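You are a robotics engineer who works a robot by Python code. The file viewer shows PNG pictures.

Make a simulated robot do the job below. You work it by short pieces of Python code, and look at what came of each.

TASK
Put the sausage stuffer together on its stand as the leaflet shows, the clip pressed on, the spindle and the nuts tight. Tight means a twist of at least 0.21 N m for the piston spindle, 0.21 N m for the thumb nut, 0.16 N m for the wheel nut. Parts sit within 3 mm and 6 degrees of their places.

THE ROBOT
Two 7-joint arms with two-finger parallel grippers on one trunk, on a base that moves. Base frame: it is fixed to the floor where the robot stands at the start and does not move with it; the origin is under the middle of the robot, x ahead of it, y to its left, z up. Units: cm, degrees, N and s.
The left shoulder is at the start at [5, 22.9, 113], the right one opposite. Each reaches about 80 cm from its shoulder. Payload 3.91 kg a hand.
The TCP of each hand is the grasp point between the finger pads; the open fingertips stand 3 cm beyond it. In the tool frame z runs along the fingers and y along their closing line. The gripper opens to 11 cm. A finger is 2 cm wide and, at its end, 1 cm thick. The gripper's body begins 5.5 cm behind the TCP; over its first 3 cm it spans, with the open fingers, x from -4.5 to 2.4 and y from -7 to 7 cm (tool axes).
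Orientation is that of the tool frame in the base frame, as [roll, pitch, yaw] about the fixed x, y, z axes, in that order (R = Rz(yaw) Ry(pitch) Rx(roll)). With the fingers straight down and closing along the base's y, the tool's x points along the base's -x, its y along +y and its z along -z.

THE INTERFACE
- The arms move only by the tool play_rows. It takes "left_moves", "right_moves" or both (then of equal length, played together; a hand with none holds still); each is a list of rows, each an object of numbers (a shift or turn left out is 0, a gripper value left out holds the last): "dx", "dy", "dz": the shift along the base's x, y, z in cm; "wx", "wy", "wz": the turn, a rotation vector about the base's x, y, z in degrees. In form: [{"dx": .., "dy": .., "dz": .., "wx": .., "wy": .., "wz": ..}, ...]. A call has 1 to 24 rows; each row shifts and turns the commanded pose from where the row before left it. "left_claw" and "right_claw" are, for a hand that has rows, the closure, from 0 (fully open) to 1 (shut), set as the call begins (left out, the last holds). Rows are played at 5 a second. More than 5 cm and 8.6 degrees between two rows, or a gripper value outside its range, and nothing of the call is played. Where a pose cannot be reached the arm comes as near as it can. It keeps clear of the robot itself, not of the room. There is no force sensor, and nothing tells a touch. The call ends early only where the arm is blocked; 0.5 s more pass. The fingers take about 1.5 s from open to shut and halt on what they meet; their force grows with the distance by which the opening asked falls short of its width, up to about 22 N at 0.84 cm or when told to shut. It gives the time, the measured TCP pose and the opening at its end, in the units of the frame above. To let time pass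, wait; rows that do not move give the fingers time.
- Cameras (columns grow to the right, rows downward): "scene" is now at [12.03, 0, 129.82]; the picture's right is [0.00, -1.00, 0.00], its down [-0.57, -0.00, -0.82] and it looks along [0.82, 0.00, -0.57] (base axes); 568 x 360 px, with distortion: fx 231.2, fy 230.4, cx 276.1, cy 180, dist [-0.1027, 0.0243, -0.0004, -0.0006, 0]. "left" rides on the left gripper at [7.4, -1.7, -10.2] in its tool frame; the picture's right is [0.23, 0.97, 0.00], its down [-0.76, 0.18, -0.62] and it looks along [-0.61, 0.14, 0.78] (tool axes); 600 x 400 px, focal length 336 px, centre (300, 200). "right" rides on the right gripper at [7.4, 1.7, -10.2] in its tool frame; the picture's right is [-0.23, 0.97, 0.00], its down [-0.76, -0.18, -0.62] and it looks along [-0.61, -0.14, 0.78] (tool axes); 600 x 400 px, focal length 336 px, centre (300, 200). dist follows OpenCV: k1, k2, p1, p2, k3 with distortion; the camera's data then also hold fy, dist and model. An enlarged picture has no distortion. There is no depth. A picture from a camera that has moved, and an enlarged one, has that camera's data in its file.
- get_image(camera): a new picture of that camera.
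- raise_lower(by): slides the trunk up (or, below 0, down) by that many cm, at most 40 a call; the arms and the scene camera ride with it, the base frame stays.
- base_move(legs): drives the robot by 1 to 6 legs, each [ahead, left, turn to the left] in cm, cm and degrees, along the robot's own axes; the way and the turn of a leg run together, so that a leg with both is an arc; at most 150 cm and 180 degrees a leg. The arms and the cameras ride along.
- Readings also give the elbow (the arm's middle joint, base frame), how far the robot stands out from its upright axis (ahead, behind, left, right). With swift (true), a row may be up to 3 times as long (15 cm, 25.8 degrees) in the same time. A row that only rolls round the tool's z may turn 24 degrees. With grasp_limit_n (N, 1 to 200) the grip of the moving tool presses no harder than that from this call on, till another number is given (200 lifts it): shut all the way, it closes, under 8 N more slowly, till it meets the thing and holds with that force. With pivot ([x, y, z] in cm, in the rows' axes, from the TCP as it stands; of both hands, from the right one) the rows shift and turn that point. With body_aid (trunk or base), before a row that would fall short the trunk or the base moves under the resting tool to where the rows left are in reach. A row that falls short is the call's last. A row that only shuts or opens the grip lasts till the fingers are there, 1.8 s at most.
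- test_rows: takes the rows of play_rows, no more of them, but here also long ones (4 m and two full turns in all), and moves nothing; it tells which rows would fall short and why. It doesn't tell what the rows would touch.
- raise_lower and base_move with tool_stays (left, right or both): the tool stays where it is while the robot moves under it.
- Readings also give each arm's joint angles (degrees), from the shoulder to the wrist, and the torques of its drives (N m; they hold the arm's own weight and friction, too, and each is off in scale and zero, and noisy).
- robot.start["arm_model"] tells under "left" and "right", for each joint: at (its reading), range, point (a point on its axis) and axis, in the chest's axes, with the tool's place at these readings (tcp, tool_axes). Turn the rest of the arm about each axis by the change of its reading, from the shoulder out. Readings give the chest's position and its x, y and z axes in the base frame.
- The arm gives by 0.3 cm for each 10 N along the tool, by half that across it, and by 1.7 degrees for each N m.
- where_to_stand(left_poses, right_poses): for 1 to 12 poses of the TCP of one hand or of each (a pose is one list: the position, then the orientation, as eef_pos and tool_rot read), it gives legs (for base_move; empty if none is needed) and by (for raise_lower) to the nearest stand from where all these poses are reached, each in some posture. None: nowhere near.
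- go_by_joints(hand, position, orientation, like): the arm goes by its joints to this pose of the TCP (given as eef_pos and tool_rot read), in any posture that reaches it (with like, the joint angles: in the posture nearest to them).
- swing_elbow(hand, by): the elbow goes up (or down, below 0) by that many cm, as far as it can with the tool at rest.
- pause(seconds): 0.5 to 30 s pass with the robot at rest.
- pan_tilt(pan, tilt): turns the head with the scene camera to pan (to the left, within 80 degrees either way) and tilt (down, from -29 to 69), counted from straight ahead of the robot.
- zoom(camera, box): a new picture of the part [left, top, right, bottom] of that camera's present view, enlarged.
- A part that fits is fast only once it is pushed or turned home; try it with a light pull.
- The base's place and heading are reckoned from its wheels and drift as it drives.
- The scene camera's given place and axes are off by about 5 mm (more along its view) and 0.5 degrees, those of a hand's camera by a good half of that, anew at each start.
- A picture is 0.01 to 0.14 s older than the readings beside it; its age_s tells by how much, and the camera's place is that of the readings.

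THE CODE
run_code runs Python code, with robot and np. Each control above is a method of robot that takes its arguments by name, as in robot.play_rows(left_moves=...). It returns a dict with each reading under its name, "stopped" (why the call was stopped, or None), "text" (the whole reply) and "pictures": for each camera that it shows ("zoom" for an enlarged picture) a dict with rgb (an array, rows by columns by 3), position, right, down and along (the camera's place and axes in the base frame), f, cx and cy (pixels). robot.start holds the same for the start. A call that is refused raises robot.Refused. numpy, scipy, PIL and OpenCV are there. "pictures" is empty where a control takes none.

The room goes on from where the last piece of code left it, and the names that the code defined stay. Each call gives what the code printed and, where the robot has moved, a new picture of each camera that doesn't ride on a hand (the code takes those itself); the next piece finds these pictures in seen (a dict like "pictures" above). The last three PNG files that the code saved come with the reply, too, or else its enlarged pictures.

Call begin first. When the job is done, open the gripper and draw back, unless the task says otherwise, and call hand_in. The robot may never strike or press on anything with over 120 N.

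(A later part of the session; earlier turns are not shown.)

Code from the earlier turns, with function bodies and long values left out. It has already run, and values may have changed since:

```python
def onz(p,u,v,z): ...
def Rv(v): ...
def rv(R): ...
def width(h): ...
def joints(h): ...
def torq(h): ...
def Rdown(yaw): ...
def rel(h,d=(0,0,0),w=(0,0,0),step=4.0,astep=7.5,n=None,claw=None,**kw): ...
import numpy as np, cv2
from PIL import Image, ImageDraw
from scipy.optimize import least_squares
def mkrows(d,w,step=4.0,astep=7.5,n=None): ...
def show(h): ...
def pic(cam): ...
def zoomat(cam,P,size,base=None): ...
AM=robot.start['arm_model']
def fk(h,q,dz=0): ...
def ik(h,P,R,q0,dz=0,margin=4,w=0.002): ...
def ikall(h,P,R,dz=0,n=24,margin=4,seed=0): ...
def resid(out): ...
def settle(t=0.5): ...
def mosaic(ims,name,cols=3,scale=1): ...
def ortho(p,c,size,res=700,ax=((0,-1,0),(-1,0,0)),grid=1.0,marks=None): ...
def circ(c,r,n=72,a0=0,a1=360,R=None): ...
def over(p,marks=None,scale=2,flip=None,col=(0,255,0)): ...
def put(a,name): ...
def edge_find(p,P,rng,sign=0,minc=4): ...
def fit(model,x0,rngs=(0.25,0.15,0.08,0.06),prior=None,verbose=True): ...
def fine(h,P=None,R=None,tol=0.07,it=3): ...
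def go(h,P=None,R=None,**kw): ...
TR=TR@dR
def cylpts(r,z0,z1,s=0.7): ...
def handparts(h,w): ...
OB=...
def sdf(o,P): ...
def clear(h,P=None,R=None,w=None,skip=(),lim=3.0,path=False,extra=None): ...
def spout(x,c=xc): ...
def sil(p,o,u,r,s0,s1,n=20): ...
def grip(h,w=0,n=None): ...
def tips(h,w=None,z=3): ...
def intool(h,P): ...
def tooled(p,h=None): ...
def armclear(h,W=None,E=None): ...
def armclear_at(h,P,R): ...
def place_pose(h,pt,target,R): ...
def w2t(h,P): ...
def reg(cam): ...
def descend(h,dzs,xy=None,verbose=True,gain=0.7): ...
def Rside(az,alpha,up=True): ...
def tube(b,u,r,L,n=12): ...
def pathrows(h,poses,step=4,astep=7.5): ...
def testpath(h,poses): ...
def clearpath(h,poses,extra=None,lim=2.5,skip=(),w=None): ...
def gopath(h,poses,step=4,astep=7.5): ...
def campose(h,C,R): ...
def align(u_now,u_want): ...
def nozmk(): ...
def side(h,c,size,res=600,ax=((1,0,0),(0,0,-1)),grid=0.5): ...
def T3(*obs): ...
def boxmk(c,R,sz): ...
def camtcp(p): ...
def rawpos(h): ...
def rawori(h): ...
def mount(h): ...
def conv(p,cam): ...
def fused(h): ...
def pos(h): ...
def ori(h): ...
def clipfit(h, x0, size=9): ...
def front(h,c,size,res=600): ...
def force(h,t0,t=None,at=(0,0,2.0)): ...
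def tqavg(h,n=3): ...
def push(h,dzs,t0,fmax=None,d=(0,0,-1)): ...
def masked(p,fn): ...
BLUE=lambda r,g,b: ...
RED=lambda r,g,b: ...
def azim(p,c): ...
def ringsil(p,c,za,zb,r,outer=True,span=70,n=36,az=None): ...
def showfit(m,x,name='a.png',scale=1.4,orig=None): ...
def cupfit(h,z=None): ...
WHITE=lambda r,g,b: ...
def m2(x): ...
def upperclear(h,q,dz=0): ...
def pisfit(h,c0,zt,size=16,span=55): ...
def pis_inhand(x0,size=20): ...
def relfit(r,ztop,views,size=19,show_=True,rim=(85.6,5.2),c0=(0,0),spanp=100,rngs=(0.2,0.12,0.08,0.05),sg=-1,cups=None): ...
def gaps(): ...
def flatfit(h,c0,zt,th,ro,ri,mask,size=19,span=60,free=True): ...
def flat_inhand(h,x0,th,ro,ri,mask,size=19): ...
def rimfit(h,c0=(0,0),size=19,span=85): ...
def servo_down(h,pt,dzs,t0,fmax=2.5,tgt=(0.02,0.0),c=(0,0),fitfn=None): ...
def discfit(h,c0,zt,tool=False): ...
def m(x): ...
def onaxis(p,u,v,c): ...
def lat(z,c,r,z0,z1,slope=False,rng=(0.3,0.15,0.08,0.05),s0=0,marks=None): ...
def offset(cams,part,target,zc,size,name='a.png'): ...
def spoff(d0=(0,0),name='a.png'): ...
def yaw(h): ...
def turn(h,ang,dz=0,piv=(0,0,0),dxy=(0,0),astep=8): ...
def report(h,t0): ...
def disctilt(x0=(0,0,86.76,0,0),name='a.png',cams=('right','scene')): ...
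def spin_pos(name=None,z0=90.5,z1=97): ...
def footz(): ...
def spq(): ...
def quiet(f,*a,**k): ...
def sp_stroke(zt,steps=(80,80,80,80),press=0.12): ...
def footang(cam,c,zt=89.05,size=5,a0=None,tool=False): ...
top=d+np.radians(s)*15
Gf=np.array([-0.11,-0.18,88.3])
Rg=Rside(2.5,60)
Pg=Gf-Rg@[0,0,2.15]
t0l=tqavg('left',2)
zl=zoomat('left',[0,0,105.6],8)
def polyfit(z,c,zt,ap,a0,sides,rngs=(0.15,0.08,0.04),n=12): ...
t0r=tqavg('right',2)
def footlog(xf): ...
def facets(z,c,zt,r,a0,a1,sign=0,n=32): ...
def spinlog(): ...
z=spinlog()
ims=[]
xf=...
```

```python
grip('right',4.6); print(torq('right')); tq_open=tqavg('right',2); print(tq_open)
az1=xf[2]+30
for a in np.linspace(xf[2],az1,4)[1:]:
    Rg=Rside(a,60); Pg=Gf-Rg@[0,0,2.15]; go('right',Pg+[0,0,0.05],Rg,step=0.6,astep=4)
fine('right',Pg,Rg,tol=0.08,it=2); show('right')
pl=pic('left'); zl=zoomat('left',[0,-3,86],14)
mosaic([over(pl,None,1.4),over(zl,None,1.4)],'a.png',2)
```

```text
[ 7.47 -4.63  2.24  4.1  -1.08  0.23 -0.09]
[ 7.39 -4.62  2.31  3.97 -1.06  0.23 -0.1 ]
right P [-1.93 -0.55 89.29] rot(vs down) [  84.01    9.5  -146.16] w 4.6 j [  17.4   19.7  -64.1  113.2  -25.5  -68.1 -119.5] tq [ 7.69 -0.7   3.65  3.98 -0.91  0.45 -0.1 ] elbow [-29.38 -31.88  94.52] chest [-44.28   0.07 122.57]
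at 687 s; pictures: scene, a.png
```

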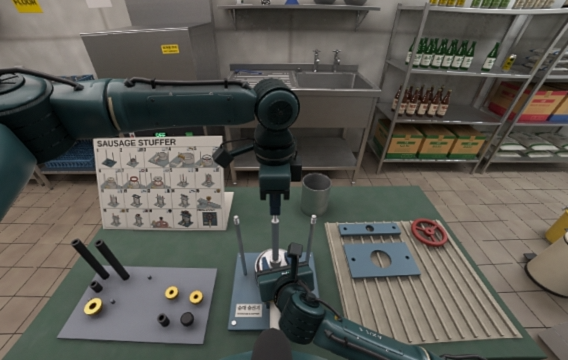

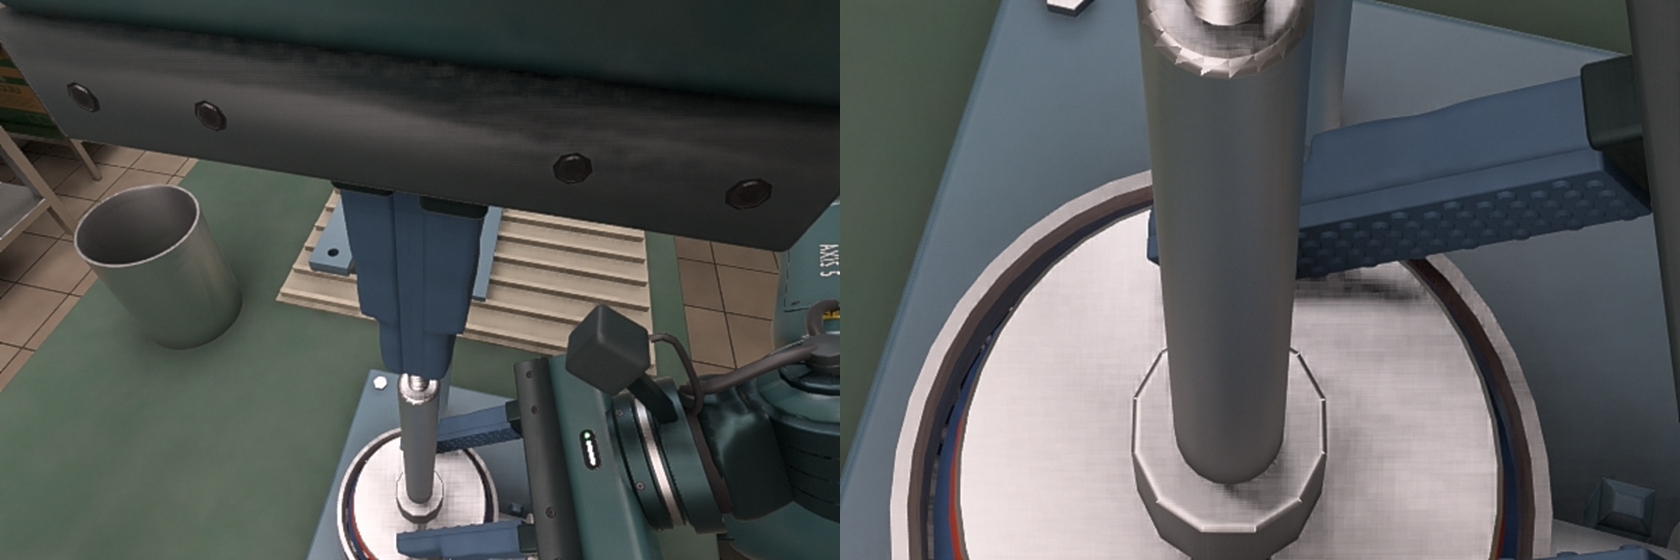

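```python
import inspect, time
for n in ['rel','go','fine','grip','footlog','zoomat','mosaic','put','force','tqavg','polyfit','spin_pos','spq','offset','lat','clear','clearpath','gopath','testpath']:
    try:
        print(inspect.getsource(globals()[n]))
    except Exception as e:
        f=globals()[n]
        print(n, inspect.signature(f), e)
show('left'); show('right')
print(TR, Gf, xf)
```

```text
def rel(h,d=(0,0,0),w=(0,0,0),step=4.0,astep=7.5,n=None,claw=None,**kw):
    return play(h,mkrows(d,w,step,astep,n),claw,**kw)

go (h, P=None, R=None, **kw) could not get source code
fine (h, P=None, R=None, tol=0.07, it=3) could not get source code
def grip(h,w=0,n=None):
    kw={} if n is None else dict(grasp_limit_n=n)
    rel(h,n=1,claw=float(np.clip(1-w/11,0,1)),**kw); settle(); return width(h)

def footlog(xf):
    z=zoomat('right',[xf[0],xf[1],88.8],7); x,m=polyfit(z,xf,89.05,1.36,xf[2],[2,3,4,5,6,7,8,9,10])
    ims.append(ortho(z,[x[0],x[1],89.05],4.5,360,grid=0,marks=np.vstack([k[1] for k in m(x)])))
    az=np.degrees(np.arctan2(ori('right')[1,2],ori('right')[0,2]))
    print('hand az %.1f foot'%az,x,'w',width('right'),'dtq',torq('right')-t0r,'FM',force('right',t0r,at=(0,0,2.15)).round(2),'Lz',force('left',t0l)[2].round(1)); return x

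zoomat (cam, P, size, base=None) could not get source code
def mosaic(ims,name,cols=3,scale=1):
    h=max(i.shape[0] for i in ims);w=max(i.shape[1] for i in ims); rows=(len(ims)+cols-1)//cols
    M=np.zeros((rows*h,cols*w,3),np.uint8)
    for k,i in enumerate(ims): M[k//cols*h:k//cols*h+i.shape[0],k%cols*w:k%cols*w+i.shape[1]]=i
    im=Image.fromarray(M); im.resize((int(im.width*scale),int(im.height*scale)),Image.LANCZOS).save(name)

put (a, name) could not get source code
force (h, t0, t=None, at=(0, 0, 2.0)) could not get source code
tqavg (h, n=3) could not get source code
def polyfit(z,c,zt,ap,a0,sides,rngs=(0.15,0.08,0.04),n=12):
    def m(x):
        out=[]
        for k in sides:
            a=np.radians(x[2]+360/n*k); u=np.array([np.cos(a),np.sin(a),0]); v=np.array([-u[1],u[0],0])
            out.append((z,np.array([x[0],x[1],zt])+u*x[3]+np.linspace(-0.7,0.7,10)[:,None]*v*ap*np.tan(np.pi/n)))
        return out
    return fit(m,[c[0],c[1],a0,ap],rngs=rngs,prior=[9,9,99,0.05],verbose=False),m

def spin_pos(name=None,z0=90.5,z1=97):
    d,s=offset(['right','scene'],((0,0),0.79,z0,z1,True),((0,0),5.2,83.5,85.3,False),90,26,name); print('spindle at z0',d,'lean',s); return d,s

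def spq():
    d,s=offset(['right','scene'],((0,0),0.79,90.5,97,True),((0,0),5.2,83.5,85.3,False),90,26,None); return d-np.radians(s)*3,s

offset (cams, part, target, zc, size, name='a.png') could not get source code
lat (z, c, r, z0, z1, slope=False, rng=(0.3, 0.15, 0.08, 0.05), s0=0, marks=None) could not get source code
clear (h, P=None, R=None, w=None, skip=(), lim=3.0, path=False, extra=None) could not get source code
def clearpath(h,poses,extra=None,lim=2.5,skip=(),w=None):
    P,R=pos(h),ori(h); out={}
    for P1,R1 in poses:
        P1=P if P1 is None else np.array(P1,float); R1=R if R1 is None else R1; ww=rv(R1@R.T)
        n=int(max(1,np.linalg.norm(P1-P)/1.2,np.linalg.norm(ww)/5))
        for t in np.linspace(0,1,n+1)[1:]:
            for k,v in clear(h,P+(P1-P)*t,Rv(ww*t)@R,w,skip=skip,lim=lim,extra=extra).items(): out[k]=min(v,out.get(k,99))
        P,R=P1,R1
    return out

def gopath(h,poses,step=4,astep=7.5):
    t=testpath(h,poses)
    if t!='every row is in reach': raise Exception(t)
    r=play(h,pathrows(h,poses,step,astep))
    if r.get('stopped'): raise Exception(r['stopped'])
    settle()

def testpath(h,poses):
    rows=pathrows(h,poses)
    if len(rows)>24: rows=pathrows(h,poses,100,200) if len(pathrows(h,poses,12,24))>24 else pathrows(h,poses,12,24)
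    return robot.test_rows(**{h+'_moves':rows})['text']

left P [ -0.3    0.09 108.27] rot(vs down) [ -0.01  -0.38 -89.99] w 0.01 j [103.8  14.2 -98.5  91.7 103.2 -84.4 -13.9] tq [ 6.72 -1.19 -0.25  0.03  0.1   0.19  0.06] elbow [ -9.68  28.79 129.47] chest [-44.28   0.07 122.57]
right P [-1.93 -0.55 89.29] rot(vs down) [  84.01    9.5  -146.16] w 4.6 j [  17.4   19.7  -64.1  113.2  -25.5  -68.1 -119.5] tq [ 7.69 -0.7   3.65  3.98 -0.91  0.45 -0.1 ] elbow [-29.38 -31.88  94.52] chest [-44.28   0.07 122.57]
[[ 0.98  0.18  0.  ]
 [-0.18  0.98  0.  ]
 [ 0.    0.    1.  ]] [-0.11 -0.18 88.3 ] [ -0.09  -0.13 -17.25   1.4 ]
at 687 s; pictures: none, as the robot has not moved
```

```python
print(grip('right',0,200))
robot.pause(seconds=0.5)
t0r_prev=t0r.copy()
print('tq after grip',tqavg('right'), 'prev base',t0r_prev)
ims=[]
xf=np.array([xf[0],xf[1],xf[2]+30,xf[3]])
xf=footlog(xf)
pv=np.array([xf[0],xf[1],0])-pos('right'); pv[2]=0
print(pv)
for k in range(3):
    pv=np.array([xf[0],xf[1],0])-pos('right'); pv[2]=0
    rel('right',[0,0,0],[0,0,-3],astep=1.5,pivot=list(TR@pv)); settle()
    xf[2]-=2
    xf=footlog(xf)
mosaic(ims,'a.png',cols=2)
```

```text
2.79
tq after grip [ 7.61  0.7   4.51  3.16 -1.1  -0.14 -0.09] prev base [ 6.73 -2.59  2.42  4.24 -0.93  0.45 -0.11]
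hand az 13.0 foot [-0.05 -0.08 12.93  1.39] w 2.79 dtq [ 0.92  3.38  2.   -1.05 -0.17 -0.59  0.02] FM [ 3.27 -6.76 -0.4   0.42  0.32  0.79] Lz -19.0
[1.88 0.38 0.  ]
hand az 10.5 foot [-0.09 -0.17 11.2   1.38] w 2.79 dtq [ 0.56  2.07  1.92 -0.04 -0.41 -0.76  0.17] FM [ 0.35 -6.04  1.92  0.29  0.24  0.22] Lz -19.4
hand az 7.7 foot [-0.23 -0.15  8.12  1.37] w 2.79 dtq [ 1.22  1.68  2.44 -0.26 -0.73 -0.85  0.21] FM [ 2.1  -4.82  1.82  0.13  0.15 -0.16] Lz -19.1
hand az 4.8 foot [-0.16 -0.13  5.3   1.39] w 2.79 dtq [ 1.2   1.86  2.45 -1.31 -0.53 -0.83  0.22] FM [ 4.75 -3.27 -0.95  0.06  0.12 -0.32] Lz -18.8
at 693 s; pictures: scene, a.png
```

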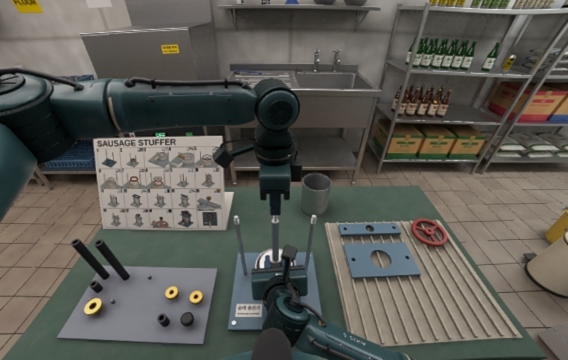

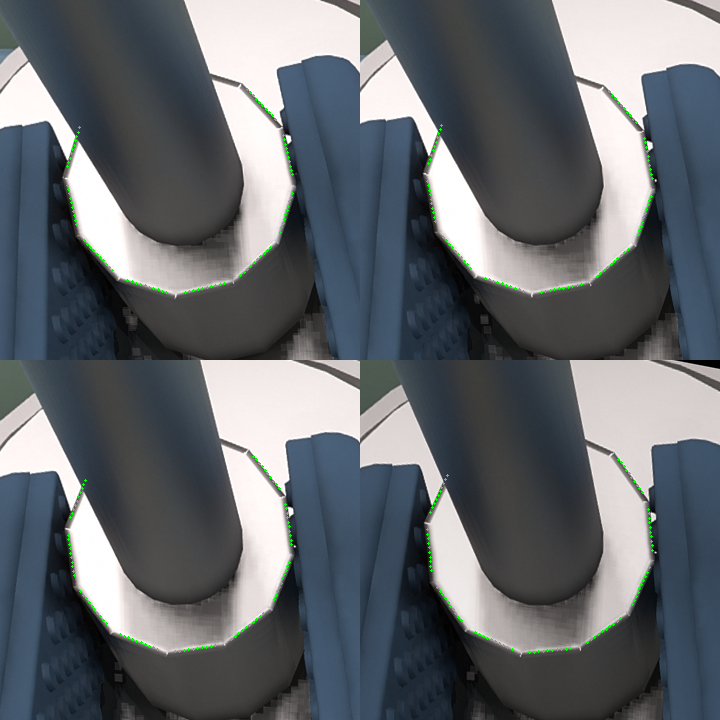

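```python
za=zoomat('left',[0,-3,86],14)
for k in range(2):
    pv=np.array([xf[0],xf[1],0])-pos('right'); pv[2]=0
    rel('right',[0,0,0],[0,0,-3],astep=1.5,pivot=list(TR@pv)); settle()
    xf[2]-=2
    xf=footlog(xf)
zb=zoomat('left',[0,-3,86],14)
mosaic([zl['rgb'],za['rgb'],zb['rgb']],'b.png',cols=2)
print(za['rgb'].shape)
```

```text
hand az 1.6 foot [-0.06 -0.04  2.32  1.39] w 2.79 dtq [ 1.15  0.83  2.07 -1.06 -0.44 -0.55  0.19] FM [ 4.88 -1.31 -0.8  -0.04  0.14 -0.44] Lz -19.1
hand az -1.6 foot [-0.09 -0.17  0.72  1.39] w 2.77 dtq [ 0.42  0.62  1.37 -1.05 -0.21 -0.68  0.2 ] FM [ 2.81 -0.73 -1.18 -0.11  0.12 -0.6 ] Lz -18.8
(400, 600, 3)
at 695 s; pictures: scene, b.png
```

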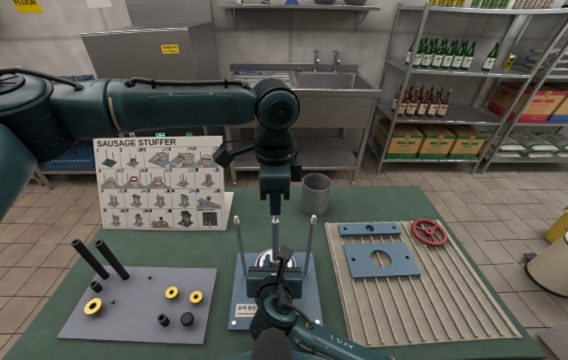

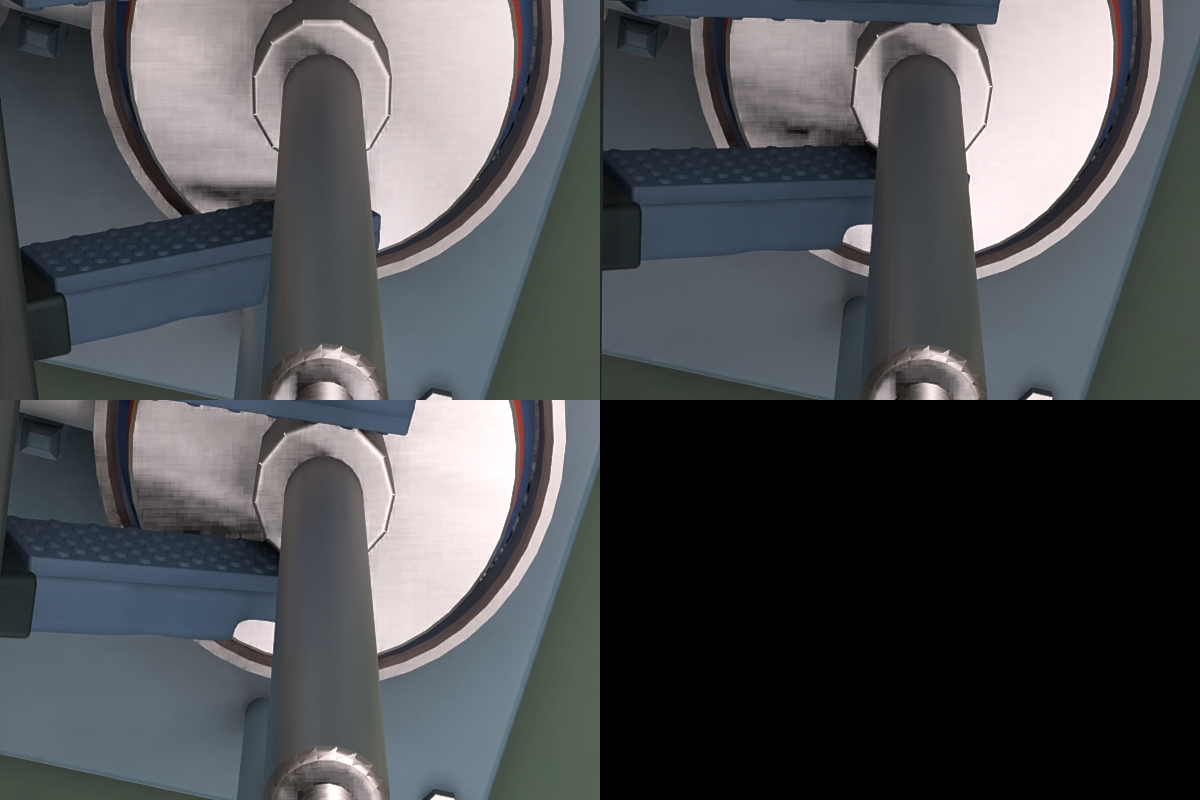

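```python
print(grip('right',4.8)); show('right')
P=pos('right');R=ori('right')
path=[(P-R[:,2]*4.5,R),((-8,-5,94),Rside(20,60)),((-8,-9,95),Rside(40,62)),((-8,-16,96),Rside(60,70))]
print(OB.keys())
print(clearpath('right',path), testpath('right',path))
```

```text
4.81
right P [-1.9  -0.18 89.42] rot(vs down) [-88.86   1.5  154.37] w 4.81 j [  15.1   10.   -63.3  107.6  -36.5  -80.3 -113.5] tq [ 7.3  -3.07  2.93  4.04 -1.01  0.36 -0.09] elbow [-30.54 -26.01  92.83] chest [-44.27   0.07 122.57]
dict_keys(['table', 'plate', 'rodL', 'rodR', 'fork', 'cup', 'tray', 'sl1', 'sl2', 'ss1', 'ss2', 'bush', 'nut1', 'nut2', 'knob', 'leaflet', 'cylinder', 'peg', 'nozzle', 'flange', 'clip', 'mat', 'lid', 'bar', 'wheel', 'pistonin', 'stud', 'spindle'])
{'fingers-cup': 2.14, 'fingers-pistonin': 0.99, 'fingers-stud': 1.85, 'fingers-spindle': 1.35} every row is in reach
at 697 s; pictures: scene
```

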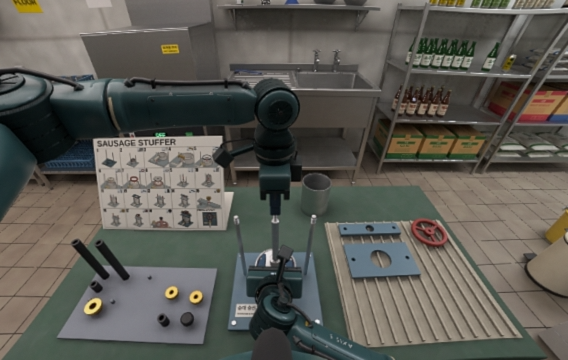

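```python
gopath('right',path[:1],step=2); gopath('right',path[1:])
rel('left',[0,0,1.5],step=0.5); rel('left',[0,0,4]); settle()
show('left'); show('right')
Ro=Rside(82,88)
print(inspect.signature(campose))
Po=campose('right',[-5,-25,102],Ro); print(Po)
print(clearpath('right',[(Po,Ro)]), testpath('right',[(Po,Ro)]))
```

```text
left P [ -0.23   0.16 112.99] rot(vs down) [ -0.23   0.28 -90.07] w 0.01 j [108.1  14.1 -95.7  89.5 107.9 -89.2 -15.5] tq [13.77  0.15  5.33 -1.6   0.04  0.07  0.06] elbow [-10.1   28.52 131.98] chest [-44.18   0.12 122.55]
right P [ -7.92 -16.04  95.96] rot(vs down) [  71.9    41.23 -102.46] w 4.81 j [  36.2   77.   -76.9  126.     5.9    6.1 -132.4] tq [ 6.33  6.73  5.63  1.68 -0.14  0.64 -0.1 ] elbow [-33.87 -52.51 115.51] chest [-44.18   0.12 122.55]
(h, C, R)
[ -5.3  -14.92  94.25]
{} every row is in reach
at 703 s; pictures: scene
```

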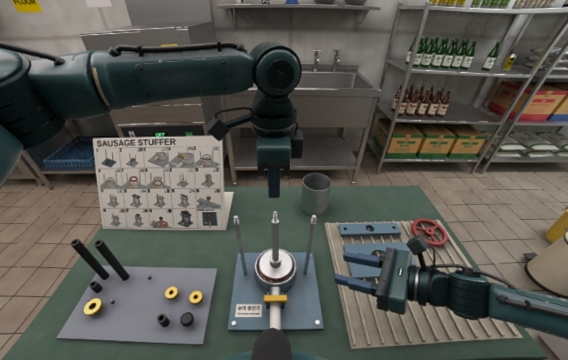

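```python
gopath('right',[(Po,Ro)])
d,s=spin_pos('a.png')
z1=robot.zoom(camera='scene',box=[90,130,240,235])['pictures']['zoom']
Image.fromarray(z1['rgb']).resize((1136*1,int(1136*z1['rgb'].shape[0]/z1['rgb'].shape[1])),Image.LANCZOS).save('b.png')
import os; print([f for f in os.listdir('.') ])
```

```text
right t[-0.98  0.19] d 0.147 slope -0.16 r 0.79/5.21 q 0.94/0.67 tgt 0.02
   scene t[-0.  1.] d -0.009 slope -0.14 r 0.78/5.18 q 1.00/0.52 tgt -0.04
spindle at z0 [-0.15 -0.01] lean [ 0.14 -0.14]
['now.json', '.link', 'helpers7.py', 'r.png', 'helpers6.py', 'helpers9.py', 'helpers8.py', 'helpers4.py', '.new', 'a.png', '.mark', 'c.png', 'helpers3.py', '.shown', 'z3.png', 'z1.png', 'l.png', 'printed.txt', 'helpers2.py', 'pics', 'z2.png', 'helpers10.py', 'helpers1.py', 'm.png', 'b.png', 'helpers5.py']
at 706 s; pictures: scene, a.png, b.png
```

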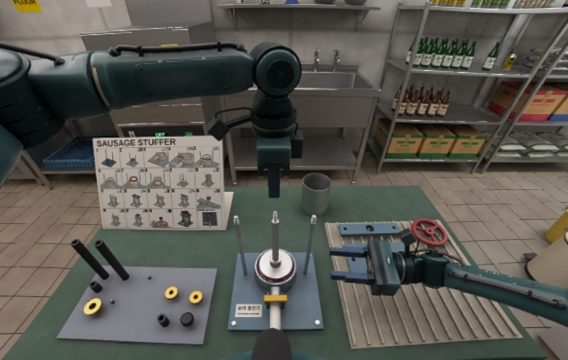

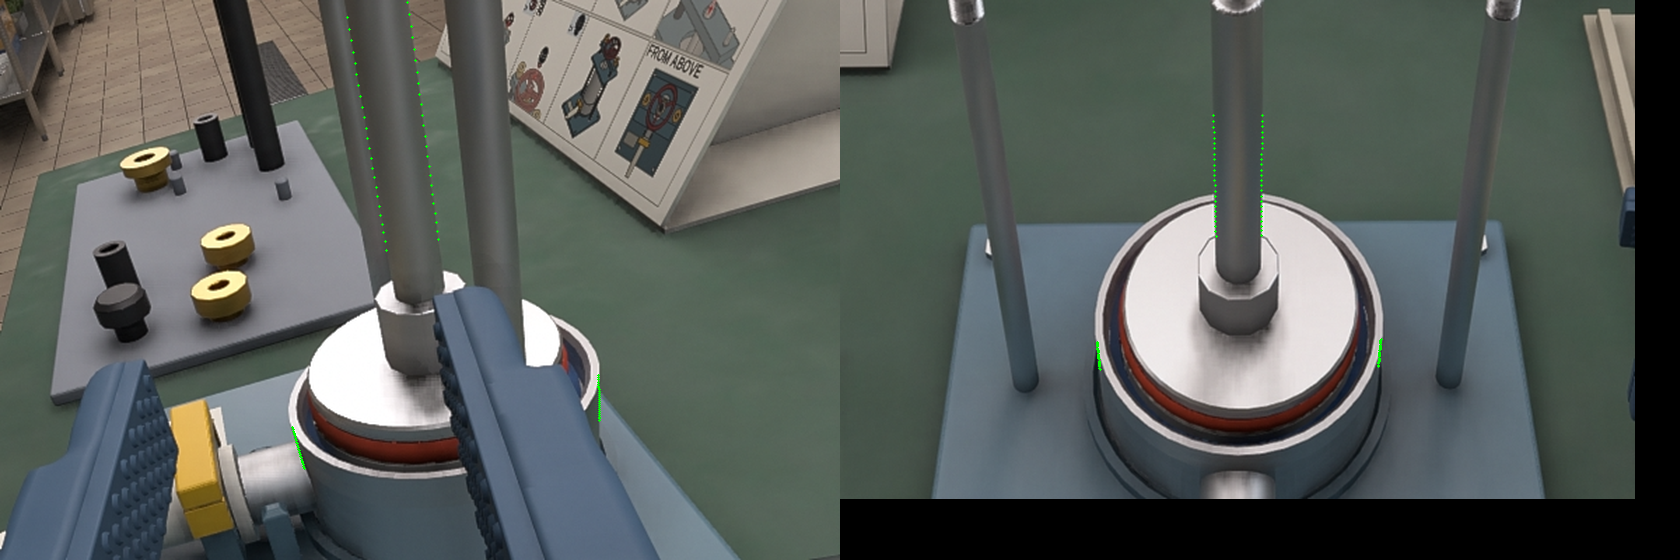

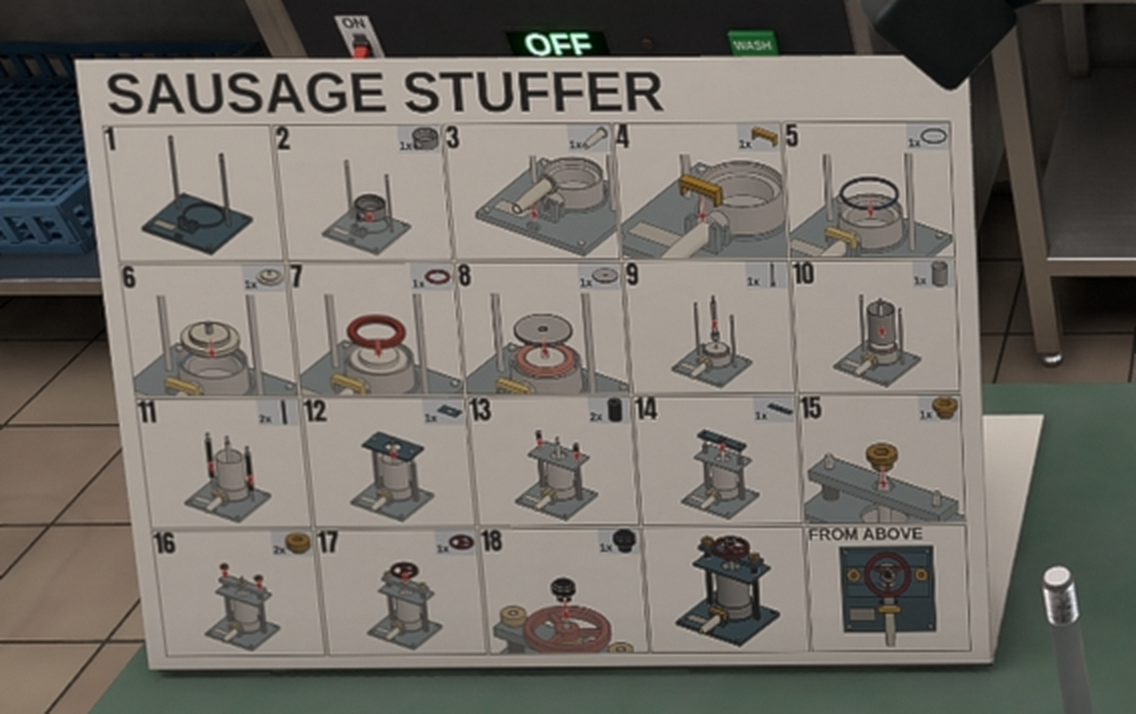

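```python
print(np.array(AM['right']['range']).T); print(fk('right',joints('right'))[2], joints('right'))
al=70
def cylpose(c,zg,az,al=70,off=1.0):
    R=Rside(az,al); return np.array([c[0],c[1],zg])-R[:,2]*off,R
for nm,c,zg,az in [('pick',(26.5,-14),89.4,0),('pick',(26.5,-14),89.4,15),('pre',(16.5,-14),93,10),('top',(0,0),116,8),('seat',(0,0),94,8)]:
    P,R=cylpose(c,zg,az)
    for dz in (0,-9):
        S=ikall('right',P,R,dz=dz,n=20)
        print(nm,az,dz,len(S),[(s[0].round(0).tolist(),round(s[1]),s[2].round(0).tolist()) for s in S[:3]])
```

```text
[[ -66.  -23. -147.    2. -164. -115. -172.]
 [ 170.  147.  147.  144.  164.  115.  172.]]
[[-39.22 -16.35 122.55]
 [-39.24 -22.79 122.55]
 [-36.39 -31.03 119.3 ]
 [-28.34 -49.32 110.62]
 [-21.27 -45.45 105.04]
 [ -7.96 -33.73  94.96]
 [ -7.19 -28.29  94.79]] [  41.5   62.2  -80.7   97.8   -0.9   47.5 -129.9]
pick 0 0 7 [([66.0, 20.0, -100.0, 61.0, -12.0, -42.0, -72.0], 43, [-12.0, -32.0, 110.0]), ([38.0, 10.0, -40.0, 61.0, -25.0, -32.0, -119.0], 33, [-19.0, -27.0, 99.0]), ([34.0, 5.0, -28.0, 61.0, -26.0, -29.0, -131.0], 28, [-20.0, -24.0, 98.0])]
pick 0 -9 4 [([77.0, 26.0, -102.0, 75.0, 2.0, -48.0, -81.0], 45, [-11.0, -35.0, 107.0]), ([42.0, 14.0, -40.0, 75.0, -11.0, -45.0, -131.0], 37, [-18.0, -29.0, 92.0]), ([38.0, 9.0, -31.0, 75.0, -13.0, -44.0, -140.0], 32, [-19.0, -27.0, 90.0])]
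pick 15 0 12 [([46.0, 22.0, -59.0, 61.0, -7.0, -19.0, -118.0], 45, [-17.0, -33.0, 103.0]), ([69.0, 25.0, -107.0, 61.0, -25.0, -26.0, -60.0], 40, [-12.0, -34.0, 112.0]), ([42.0, 19.0, -49.0, 61.0, -0.0, -18.0, -134.0], 38, [-18.0, -32.0, 101.0])]
pick 15 -9 5 [([52.0, 28.0, -60.0, 75.0, 10.0, -30.0, -129.0], 43, [-16.0, -36.0, 97.0]), ([85.0, 29.0, -115.0, 75.0, -6.0, -29.0, -68.0], 32, [-12.0, -37.0, 110.0]), ([45.0, 23.0, -45.0, 75.0, 13.0, -32.0, -147.0], 25, [-18.0, -34.0, 94.0])]
pre 10 0 5 [([28.0, 29.0, -47.0, 96.0, -11.0, -41.0, -124.0], 48, [-25.0, -37.0, 99.0]), ([67.0, 39.0, -102.0, 96.0, -15.0, -49.0, -76.0], 45, [-16.0, -41.0, 112.0]), ([24.0, 25.0, -39.0, 96.0, -9.0, -40.0, -134.0], 38, [-26.0, -35.0, 97.0])]
pre 10 -9 5 [([80.0, 43.0, -103.0, 106.0, -0.0, -53.0, -84.0], 38, [-16.0, -42.0, 109.0]), ([37.0, 33.0, -47.0, 106.0, 1.0, -53.0, -129.0], 38, [-22.0, -39.0, 93.0]), ([31.0, 27.0, -37.0, 106.0, 1.0, -53.0, -140.0], 32, [-24.0, -36.0, 90.0])]
top 8 0 8 [([121.0, 13.0, -114.0, 131.0, -143.0, 88.0, 122.0], 13, [-13.0, -28.0, 138.0]), ([39.0, 0.0, -52.0, 131.0, -18.0, -104.0, -142.0], 11, [-19.0, -21.0, 99.0]), ([97.0, 19.0, -95.0, 131.0, -155.0, 101.0, 100.0], 9, [-9.0, -31.0, 126.0])]
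top 8 -9 4 [([133.0, 18.0, -106.0, 128.0, -128.0, 81.0, 112.0], 16, [-17.0, -31.0, 134.0]), ([137.0, 17.0, -109.0, 128.0, -126.0, 78.0, 114.0], 16, [-18.0, -30.0, 135.0]), ([116.0, 20.0, -92.0, 128.0, -135.0, 94.0, 101.0], 16, [-13.0, -32.0, 127.0])]
seat 8 0 6 [([3.0, 7.0, -50.0, 115.0, -42.0, -60.0, -131.0], 29, [-36.0, -25.0, 92.0]), ([-2.0, 2.0, -45.0, 115.0, -43.0, -55.0, -138.0], 25, [-39.0, -23.0, 91.0]), ([-3.0, 2.0, -44.0, 115.0, 137.0, 55.0, 42.0], 25, [-39.0, -22.0, 91.0])]
seat 8 -9 7 [([11.0, 3.0, -50.0, 125.0, -34.0, -75.0, -143.0], 19, [-32.0, -23.0, 83.0]), ([13.0, 5.0, -51.0, 125.0, -34.0, -77.0, -140.0], 19, [-31.0, -24.0, 84.0]), ([2.0, -5.0, -43.0, 125.0, 143.0, 68.0, 27.0], 18, [-36.0, -19.0, 83.0])]
at 706 s; pictures: none, as the robot has not moved
```

```python
def simpath(h,poses,dz=0,q=None,P=None,R=None):
    q=joints(h) if q is None else q; P=pos(h) if P is None else P; R=ori(h) if R is None else R; lim=np.array(AM[h]['range']); ac={}
    for P1,R1 in poses:
        P1=P if P1 is None else np.array(P1,float); R1=R if R1 is None else R1; ww=rv(R1@R.T); n=int(max(1,np.linalg.norm(P1-P)/4,np.linalg.norm(ww)/8)); em=0
        for t in np.linspace(0,1,n+1)[1:]:
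            q,e=ik(h,P+(P1-P)*t,Rv(ww*t)@R,q,dz); em=max(em,e); pts=fk(h,q,dz)[2]
            for k,v in armclear(h,pts[5],pts[3]).items(): ac[k]=min(v,ac.get(k,99))
        print('  q',q.round(0),'err %.2f'%em,'margin %.0f'%np.min(np.minimum(q-lim[:,0],lim[:,1]-q)),'elbow',pts[3].round(0),ac); P,R=P1,R1
    return q
path=[((0,-20,98),Rside(55,75)),((13,-16.5,95),Rside(10,70))]
print(clearpath('right',path,w=11), testpath('right',path)); simpath('right',path)
```

```text
{} every row is in reach
  q [  43.   74.  -76.  113.    7.   14. -126.] err 0.00 margin 31 elbow [-32. -52. 115.] {}
  q [  28.   38.  -50.  104.  -10.  -44. -119.] err 0.00 margin 40 elbow [-26. -41. 101.] {}
at 706 s; pictures: scene
```

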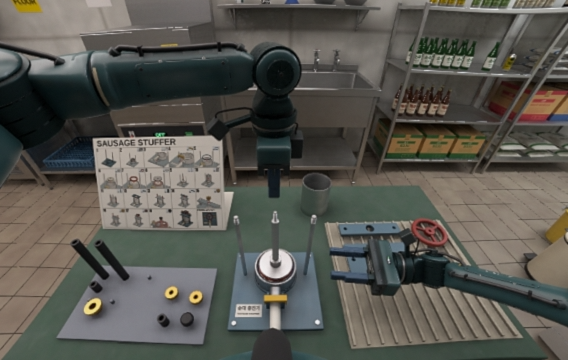

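```python
gopath('right',path); grip('right',11); show('right')
zc1=zoomat('right',[26.5,-14,87],26); zc2=zoomat('scene',[26.5,-14,87],26)
mk=[circ([26.5,-14,92.2],4.7),circ([26.5,-14,80.05],4.7)]
mosaic([over(zc1,mk,1.5),over(zc2,mk,1.5)],'a.png',2)
```

```text
right P [ 12.89 -16.57  94.92] rot(vs down) [  98.25    8.7  -140.4 ] w 10.99 j [  22.7   34.   -41.5  104.4   -7.7  -42.3 -128.4] tq [10.46  3.39  5.4   3.37 -0.74  0.58 -0.1 ] elbow [-27.67 -39.07  98.72] chest [-44.18   0.12 122.58]
at 710 s; pictures: scene, a.png
```

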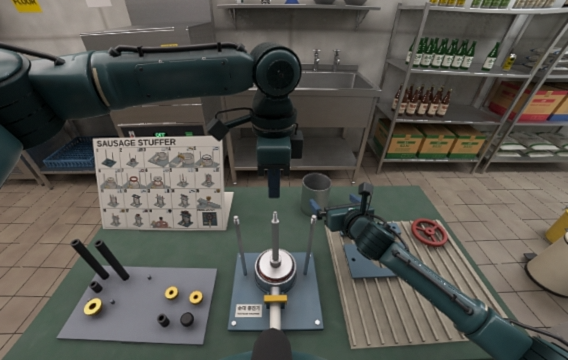

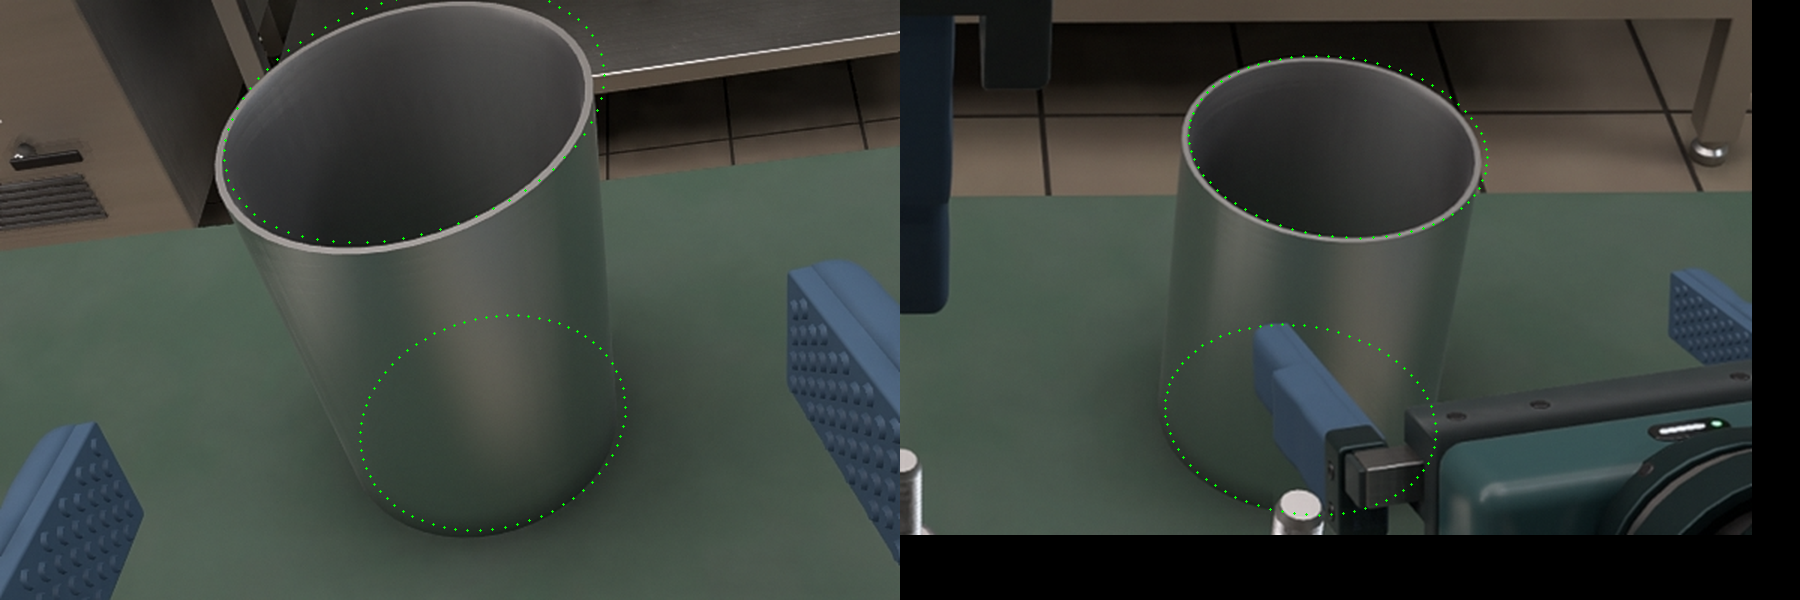

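```python
zc1=zoomat('right',[26.3,-13.8,92],14); zc2=zoomat('scene',[26.3,-13.8,92],16)
def m(x):
    out=[]
    for z in (zc1,zc2):
        out.append((z,circ([x[0],x[1],x[2]],x[3],72,0,359),-1))
        out.append((z,circ([x[0],x[1],x[2]],x[4],72,0,359),1))
    return out
x=fit(m,[26.3,-13.8,92.1,4.68,4.42],rngs=(0.4,0.25,0.15,0.08,0.05))
showfit(m,x,'a.png',1.5)
xcyl=x
```

```text
fit [26.52, -13.803, 92.067, 4.745, 4.532] n 181 med|r| mm 0.11 inl 0.81
at 710 s; pictures: a.png
```

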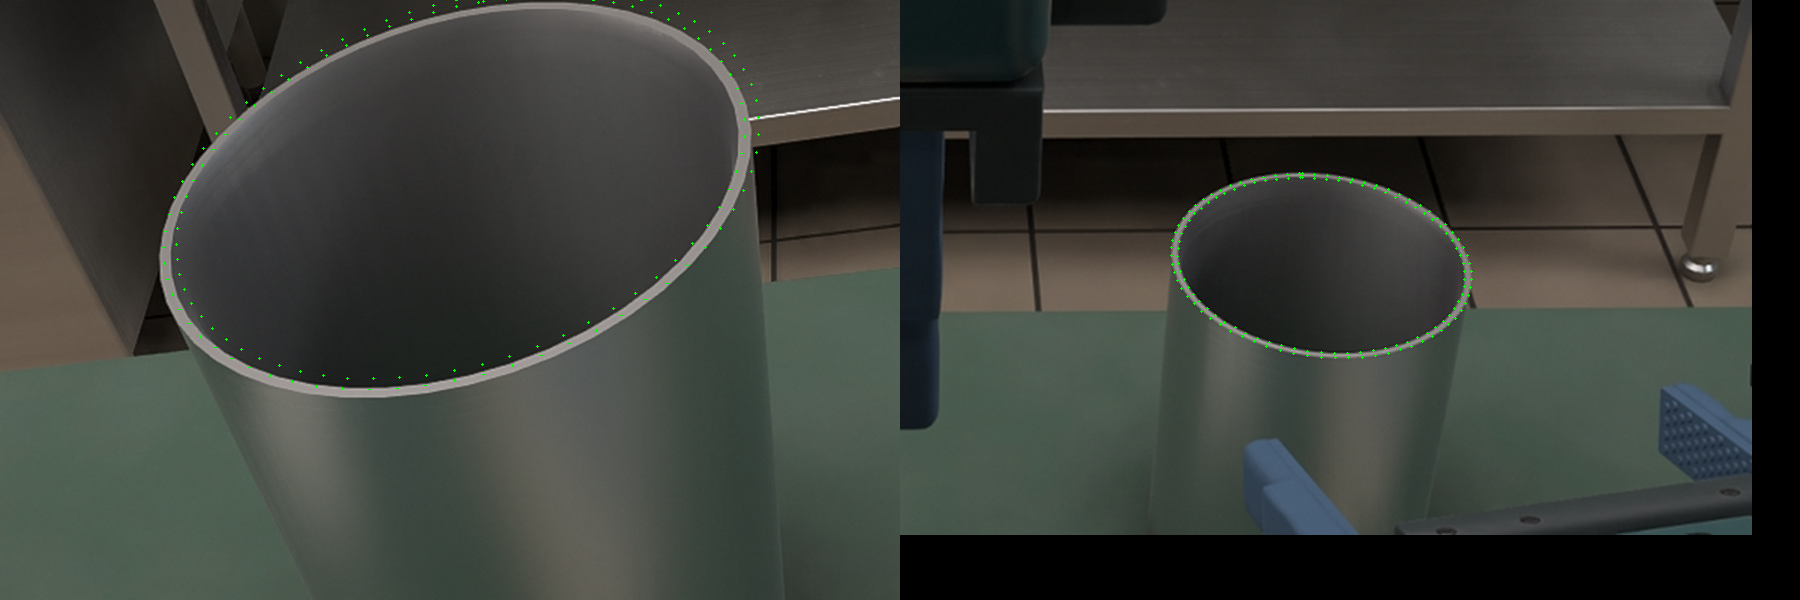

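```python
def cylrim(h,c0,ro=4.7,name='a.png',size=16,rngs=(0.4,0.25,0.15,0.08,0.05)):
    z=zoomat(h,c0,size)
    m=lambda x:[(z,circ(x[:3],ro,72,0,359),-1),(z,circ(x[:3],x[3],72,0,359),1)]
    x=fit(m,np.r_[c0,4.5],rngs=rngs)
    if name: showfit(m,x,name,1.3)
    return x
x=cylrim('right',[26.3,-13.7,91.9])
OB['cylinder']=('cyl',x[0],x[1],4.72,80,x[2])
Pg,Rg=cylpose(x[:2],x[2]-2.7,10,70,0.9)
Ppre=Pg-np.array([np.cos(np.radians(10)),np.sin(np.radians(10)),0])*6.5+[0,0,0.5]
print(Pg,clear('right',Pg,Rg,11),clearpath('right',[(Ppre,Rg),(Pg,Rg)]),testpath('right',[(Ppre,Rg),(Pg,Rg)])); simpath('right',[(Ppre,Rg),(Pg,Rg)])
go('right',Ppre,Rg); show('right')
x=cylrim('right',x[:3],name='b.png')
```

```text
fit [26.374, -13.709, 91.989, 4.495] n 139 med|r| mm 0.16 inl 0.91
[ 25.54 -13.86  89.6 ] {'fingers-cylinder': 0.78, 'body-cylinder': 0.94} {'fingers-cylinder': 0.78, 'body-cylinder': 0.94} every row is in reach
  q [  29.   24.  -43.   82.  -12.  -31. -128.] err 0.00 margin 44 elbow [-24. -34.  98.] {}
  q [  40.   16.  -45.   62.  -11.  -23. -129.] err 0.00 margin 39 elbow [-19. -30. 100.] {}
right P [ 19.11 -14.8   90.09] rot(vs down) [  98.25    8.77 -140.42] w 10.99 j [  29.5   23.8  -43.8   82.3  -12.1  -31.4 -127.2] tq [12.38  2.63  5.04  3.57 -0.6   0.52 -0.08] elbow [-23.81 -34.16  98.1 ] chest [-44.18   0.12 122.58]
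fit [26.286, -13.846, 92.119, 4.511] n 89 med|r| mm 0.07 inl 0.96
at 712 s; pictures: scene, a.png, b.png
```

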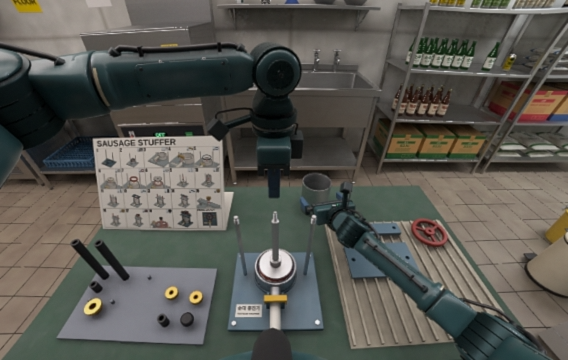

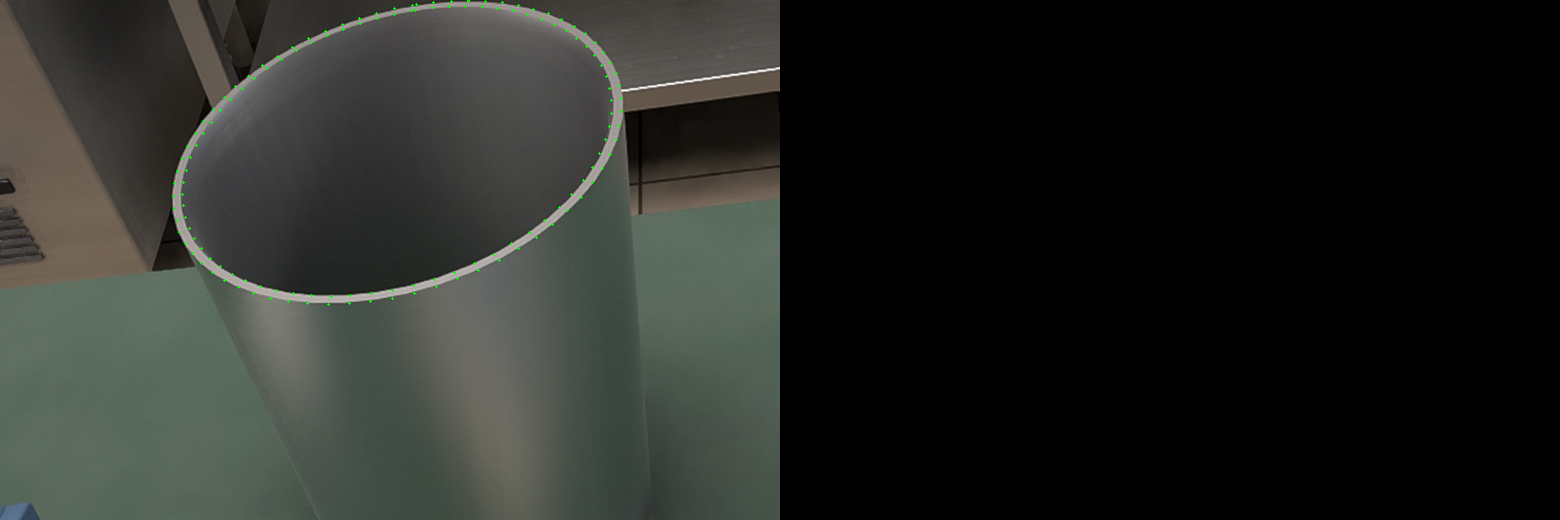

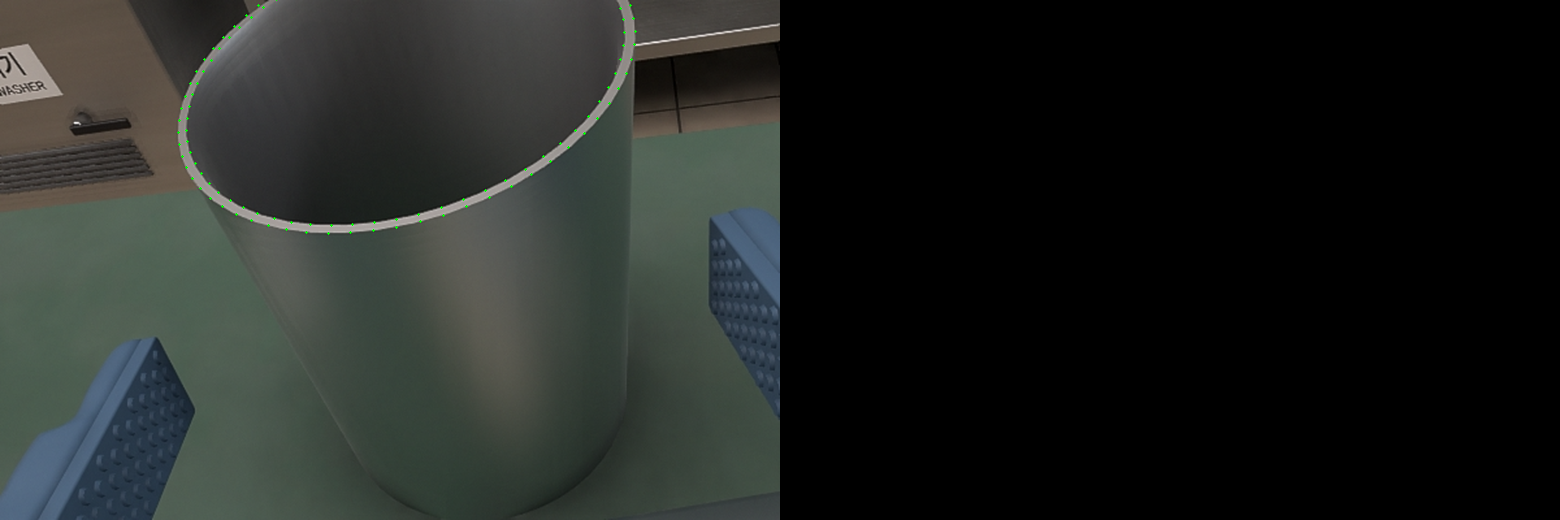

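```python
Pg,Rg=cylpose(x[:2],x[2]-2.7,10,70,0.9); Pg=Pg-Rg[:,1]*0.06
go('right',Pg,Rg,step=2); fine('right',Pg,Rg); show('right')
x=cylrim('right',x[:3],name='a.png',size=20)
print('in tool',intool('right',x[:3]))
t0r=tqavg('right')
print(grip('right',0,10)); print(grip('right',0,200))
x2=cylrim('right',x[:3],name='b.png',size=20); show('right')
```

```text
right P [ 25.46 -13.85  89.55] rot(vs down) [  98.44    8.27 -140.76] w 10.99 j [  39.1   15.6  -44.3   62.3  -11.   -23.5 -128.8] tq [14.84  1.25  4.55  3.39 -0.5   0.58 -0.09] elbow [-19.04 -30.05  99.97] chest [-44.33   0.14 122.56]
fit [26.337, -13.732, 92.105, 4.489] n 140 med|r| mm 0.12 inl 0.96
in tool [ 2.71  0.04 -0.04]
9.37
9.4
fit [26.234, -13.783, 92.104, 4.494] n 144 med|r| mm 0.10 inl 0.96
right P [ 25.27 -13.9   89.56] rot(vs down) [  98.36    8.88 -140.23] w 9.4 j [  39.1   16.1  -44.7   62.5  -10.4  -23.2 -129. ] tq [14.97  1.29  4.38  3.44 -0.37  0.57 -0.11] elbow [-19.15 -30.36  99.88] chest [-44.33   0.14 122.56]
at 720 s; pictures: scene, a.png, b.png
```

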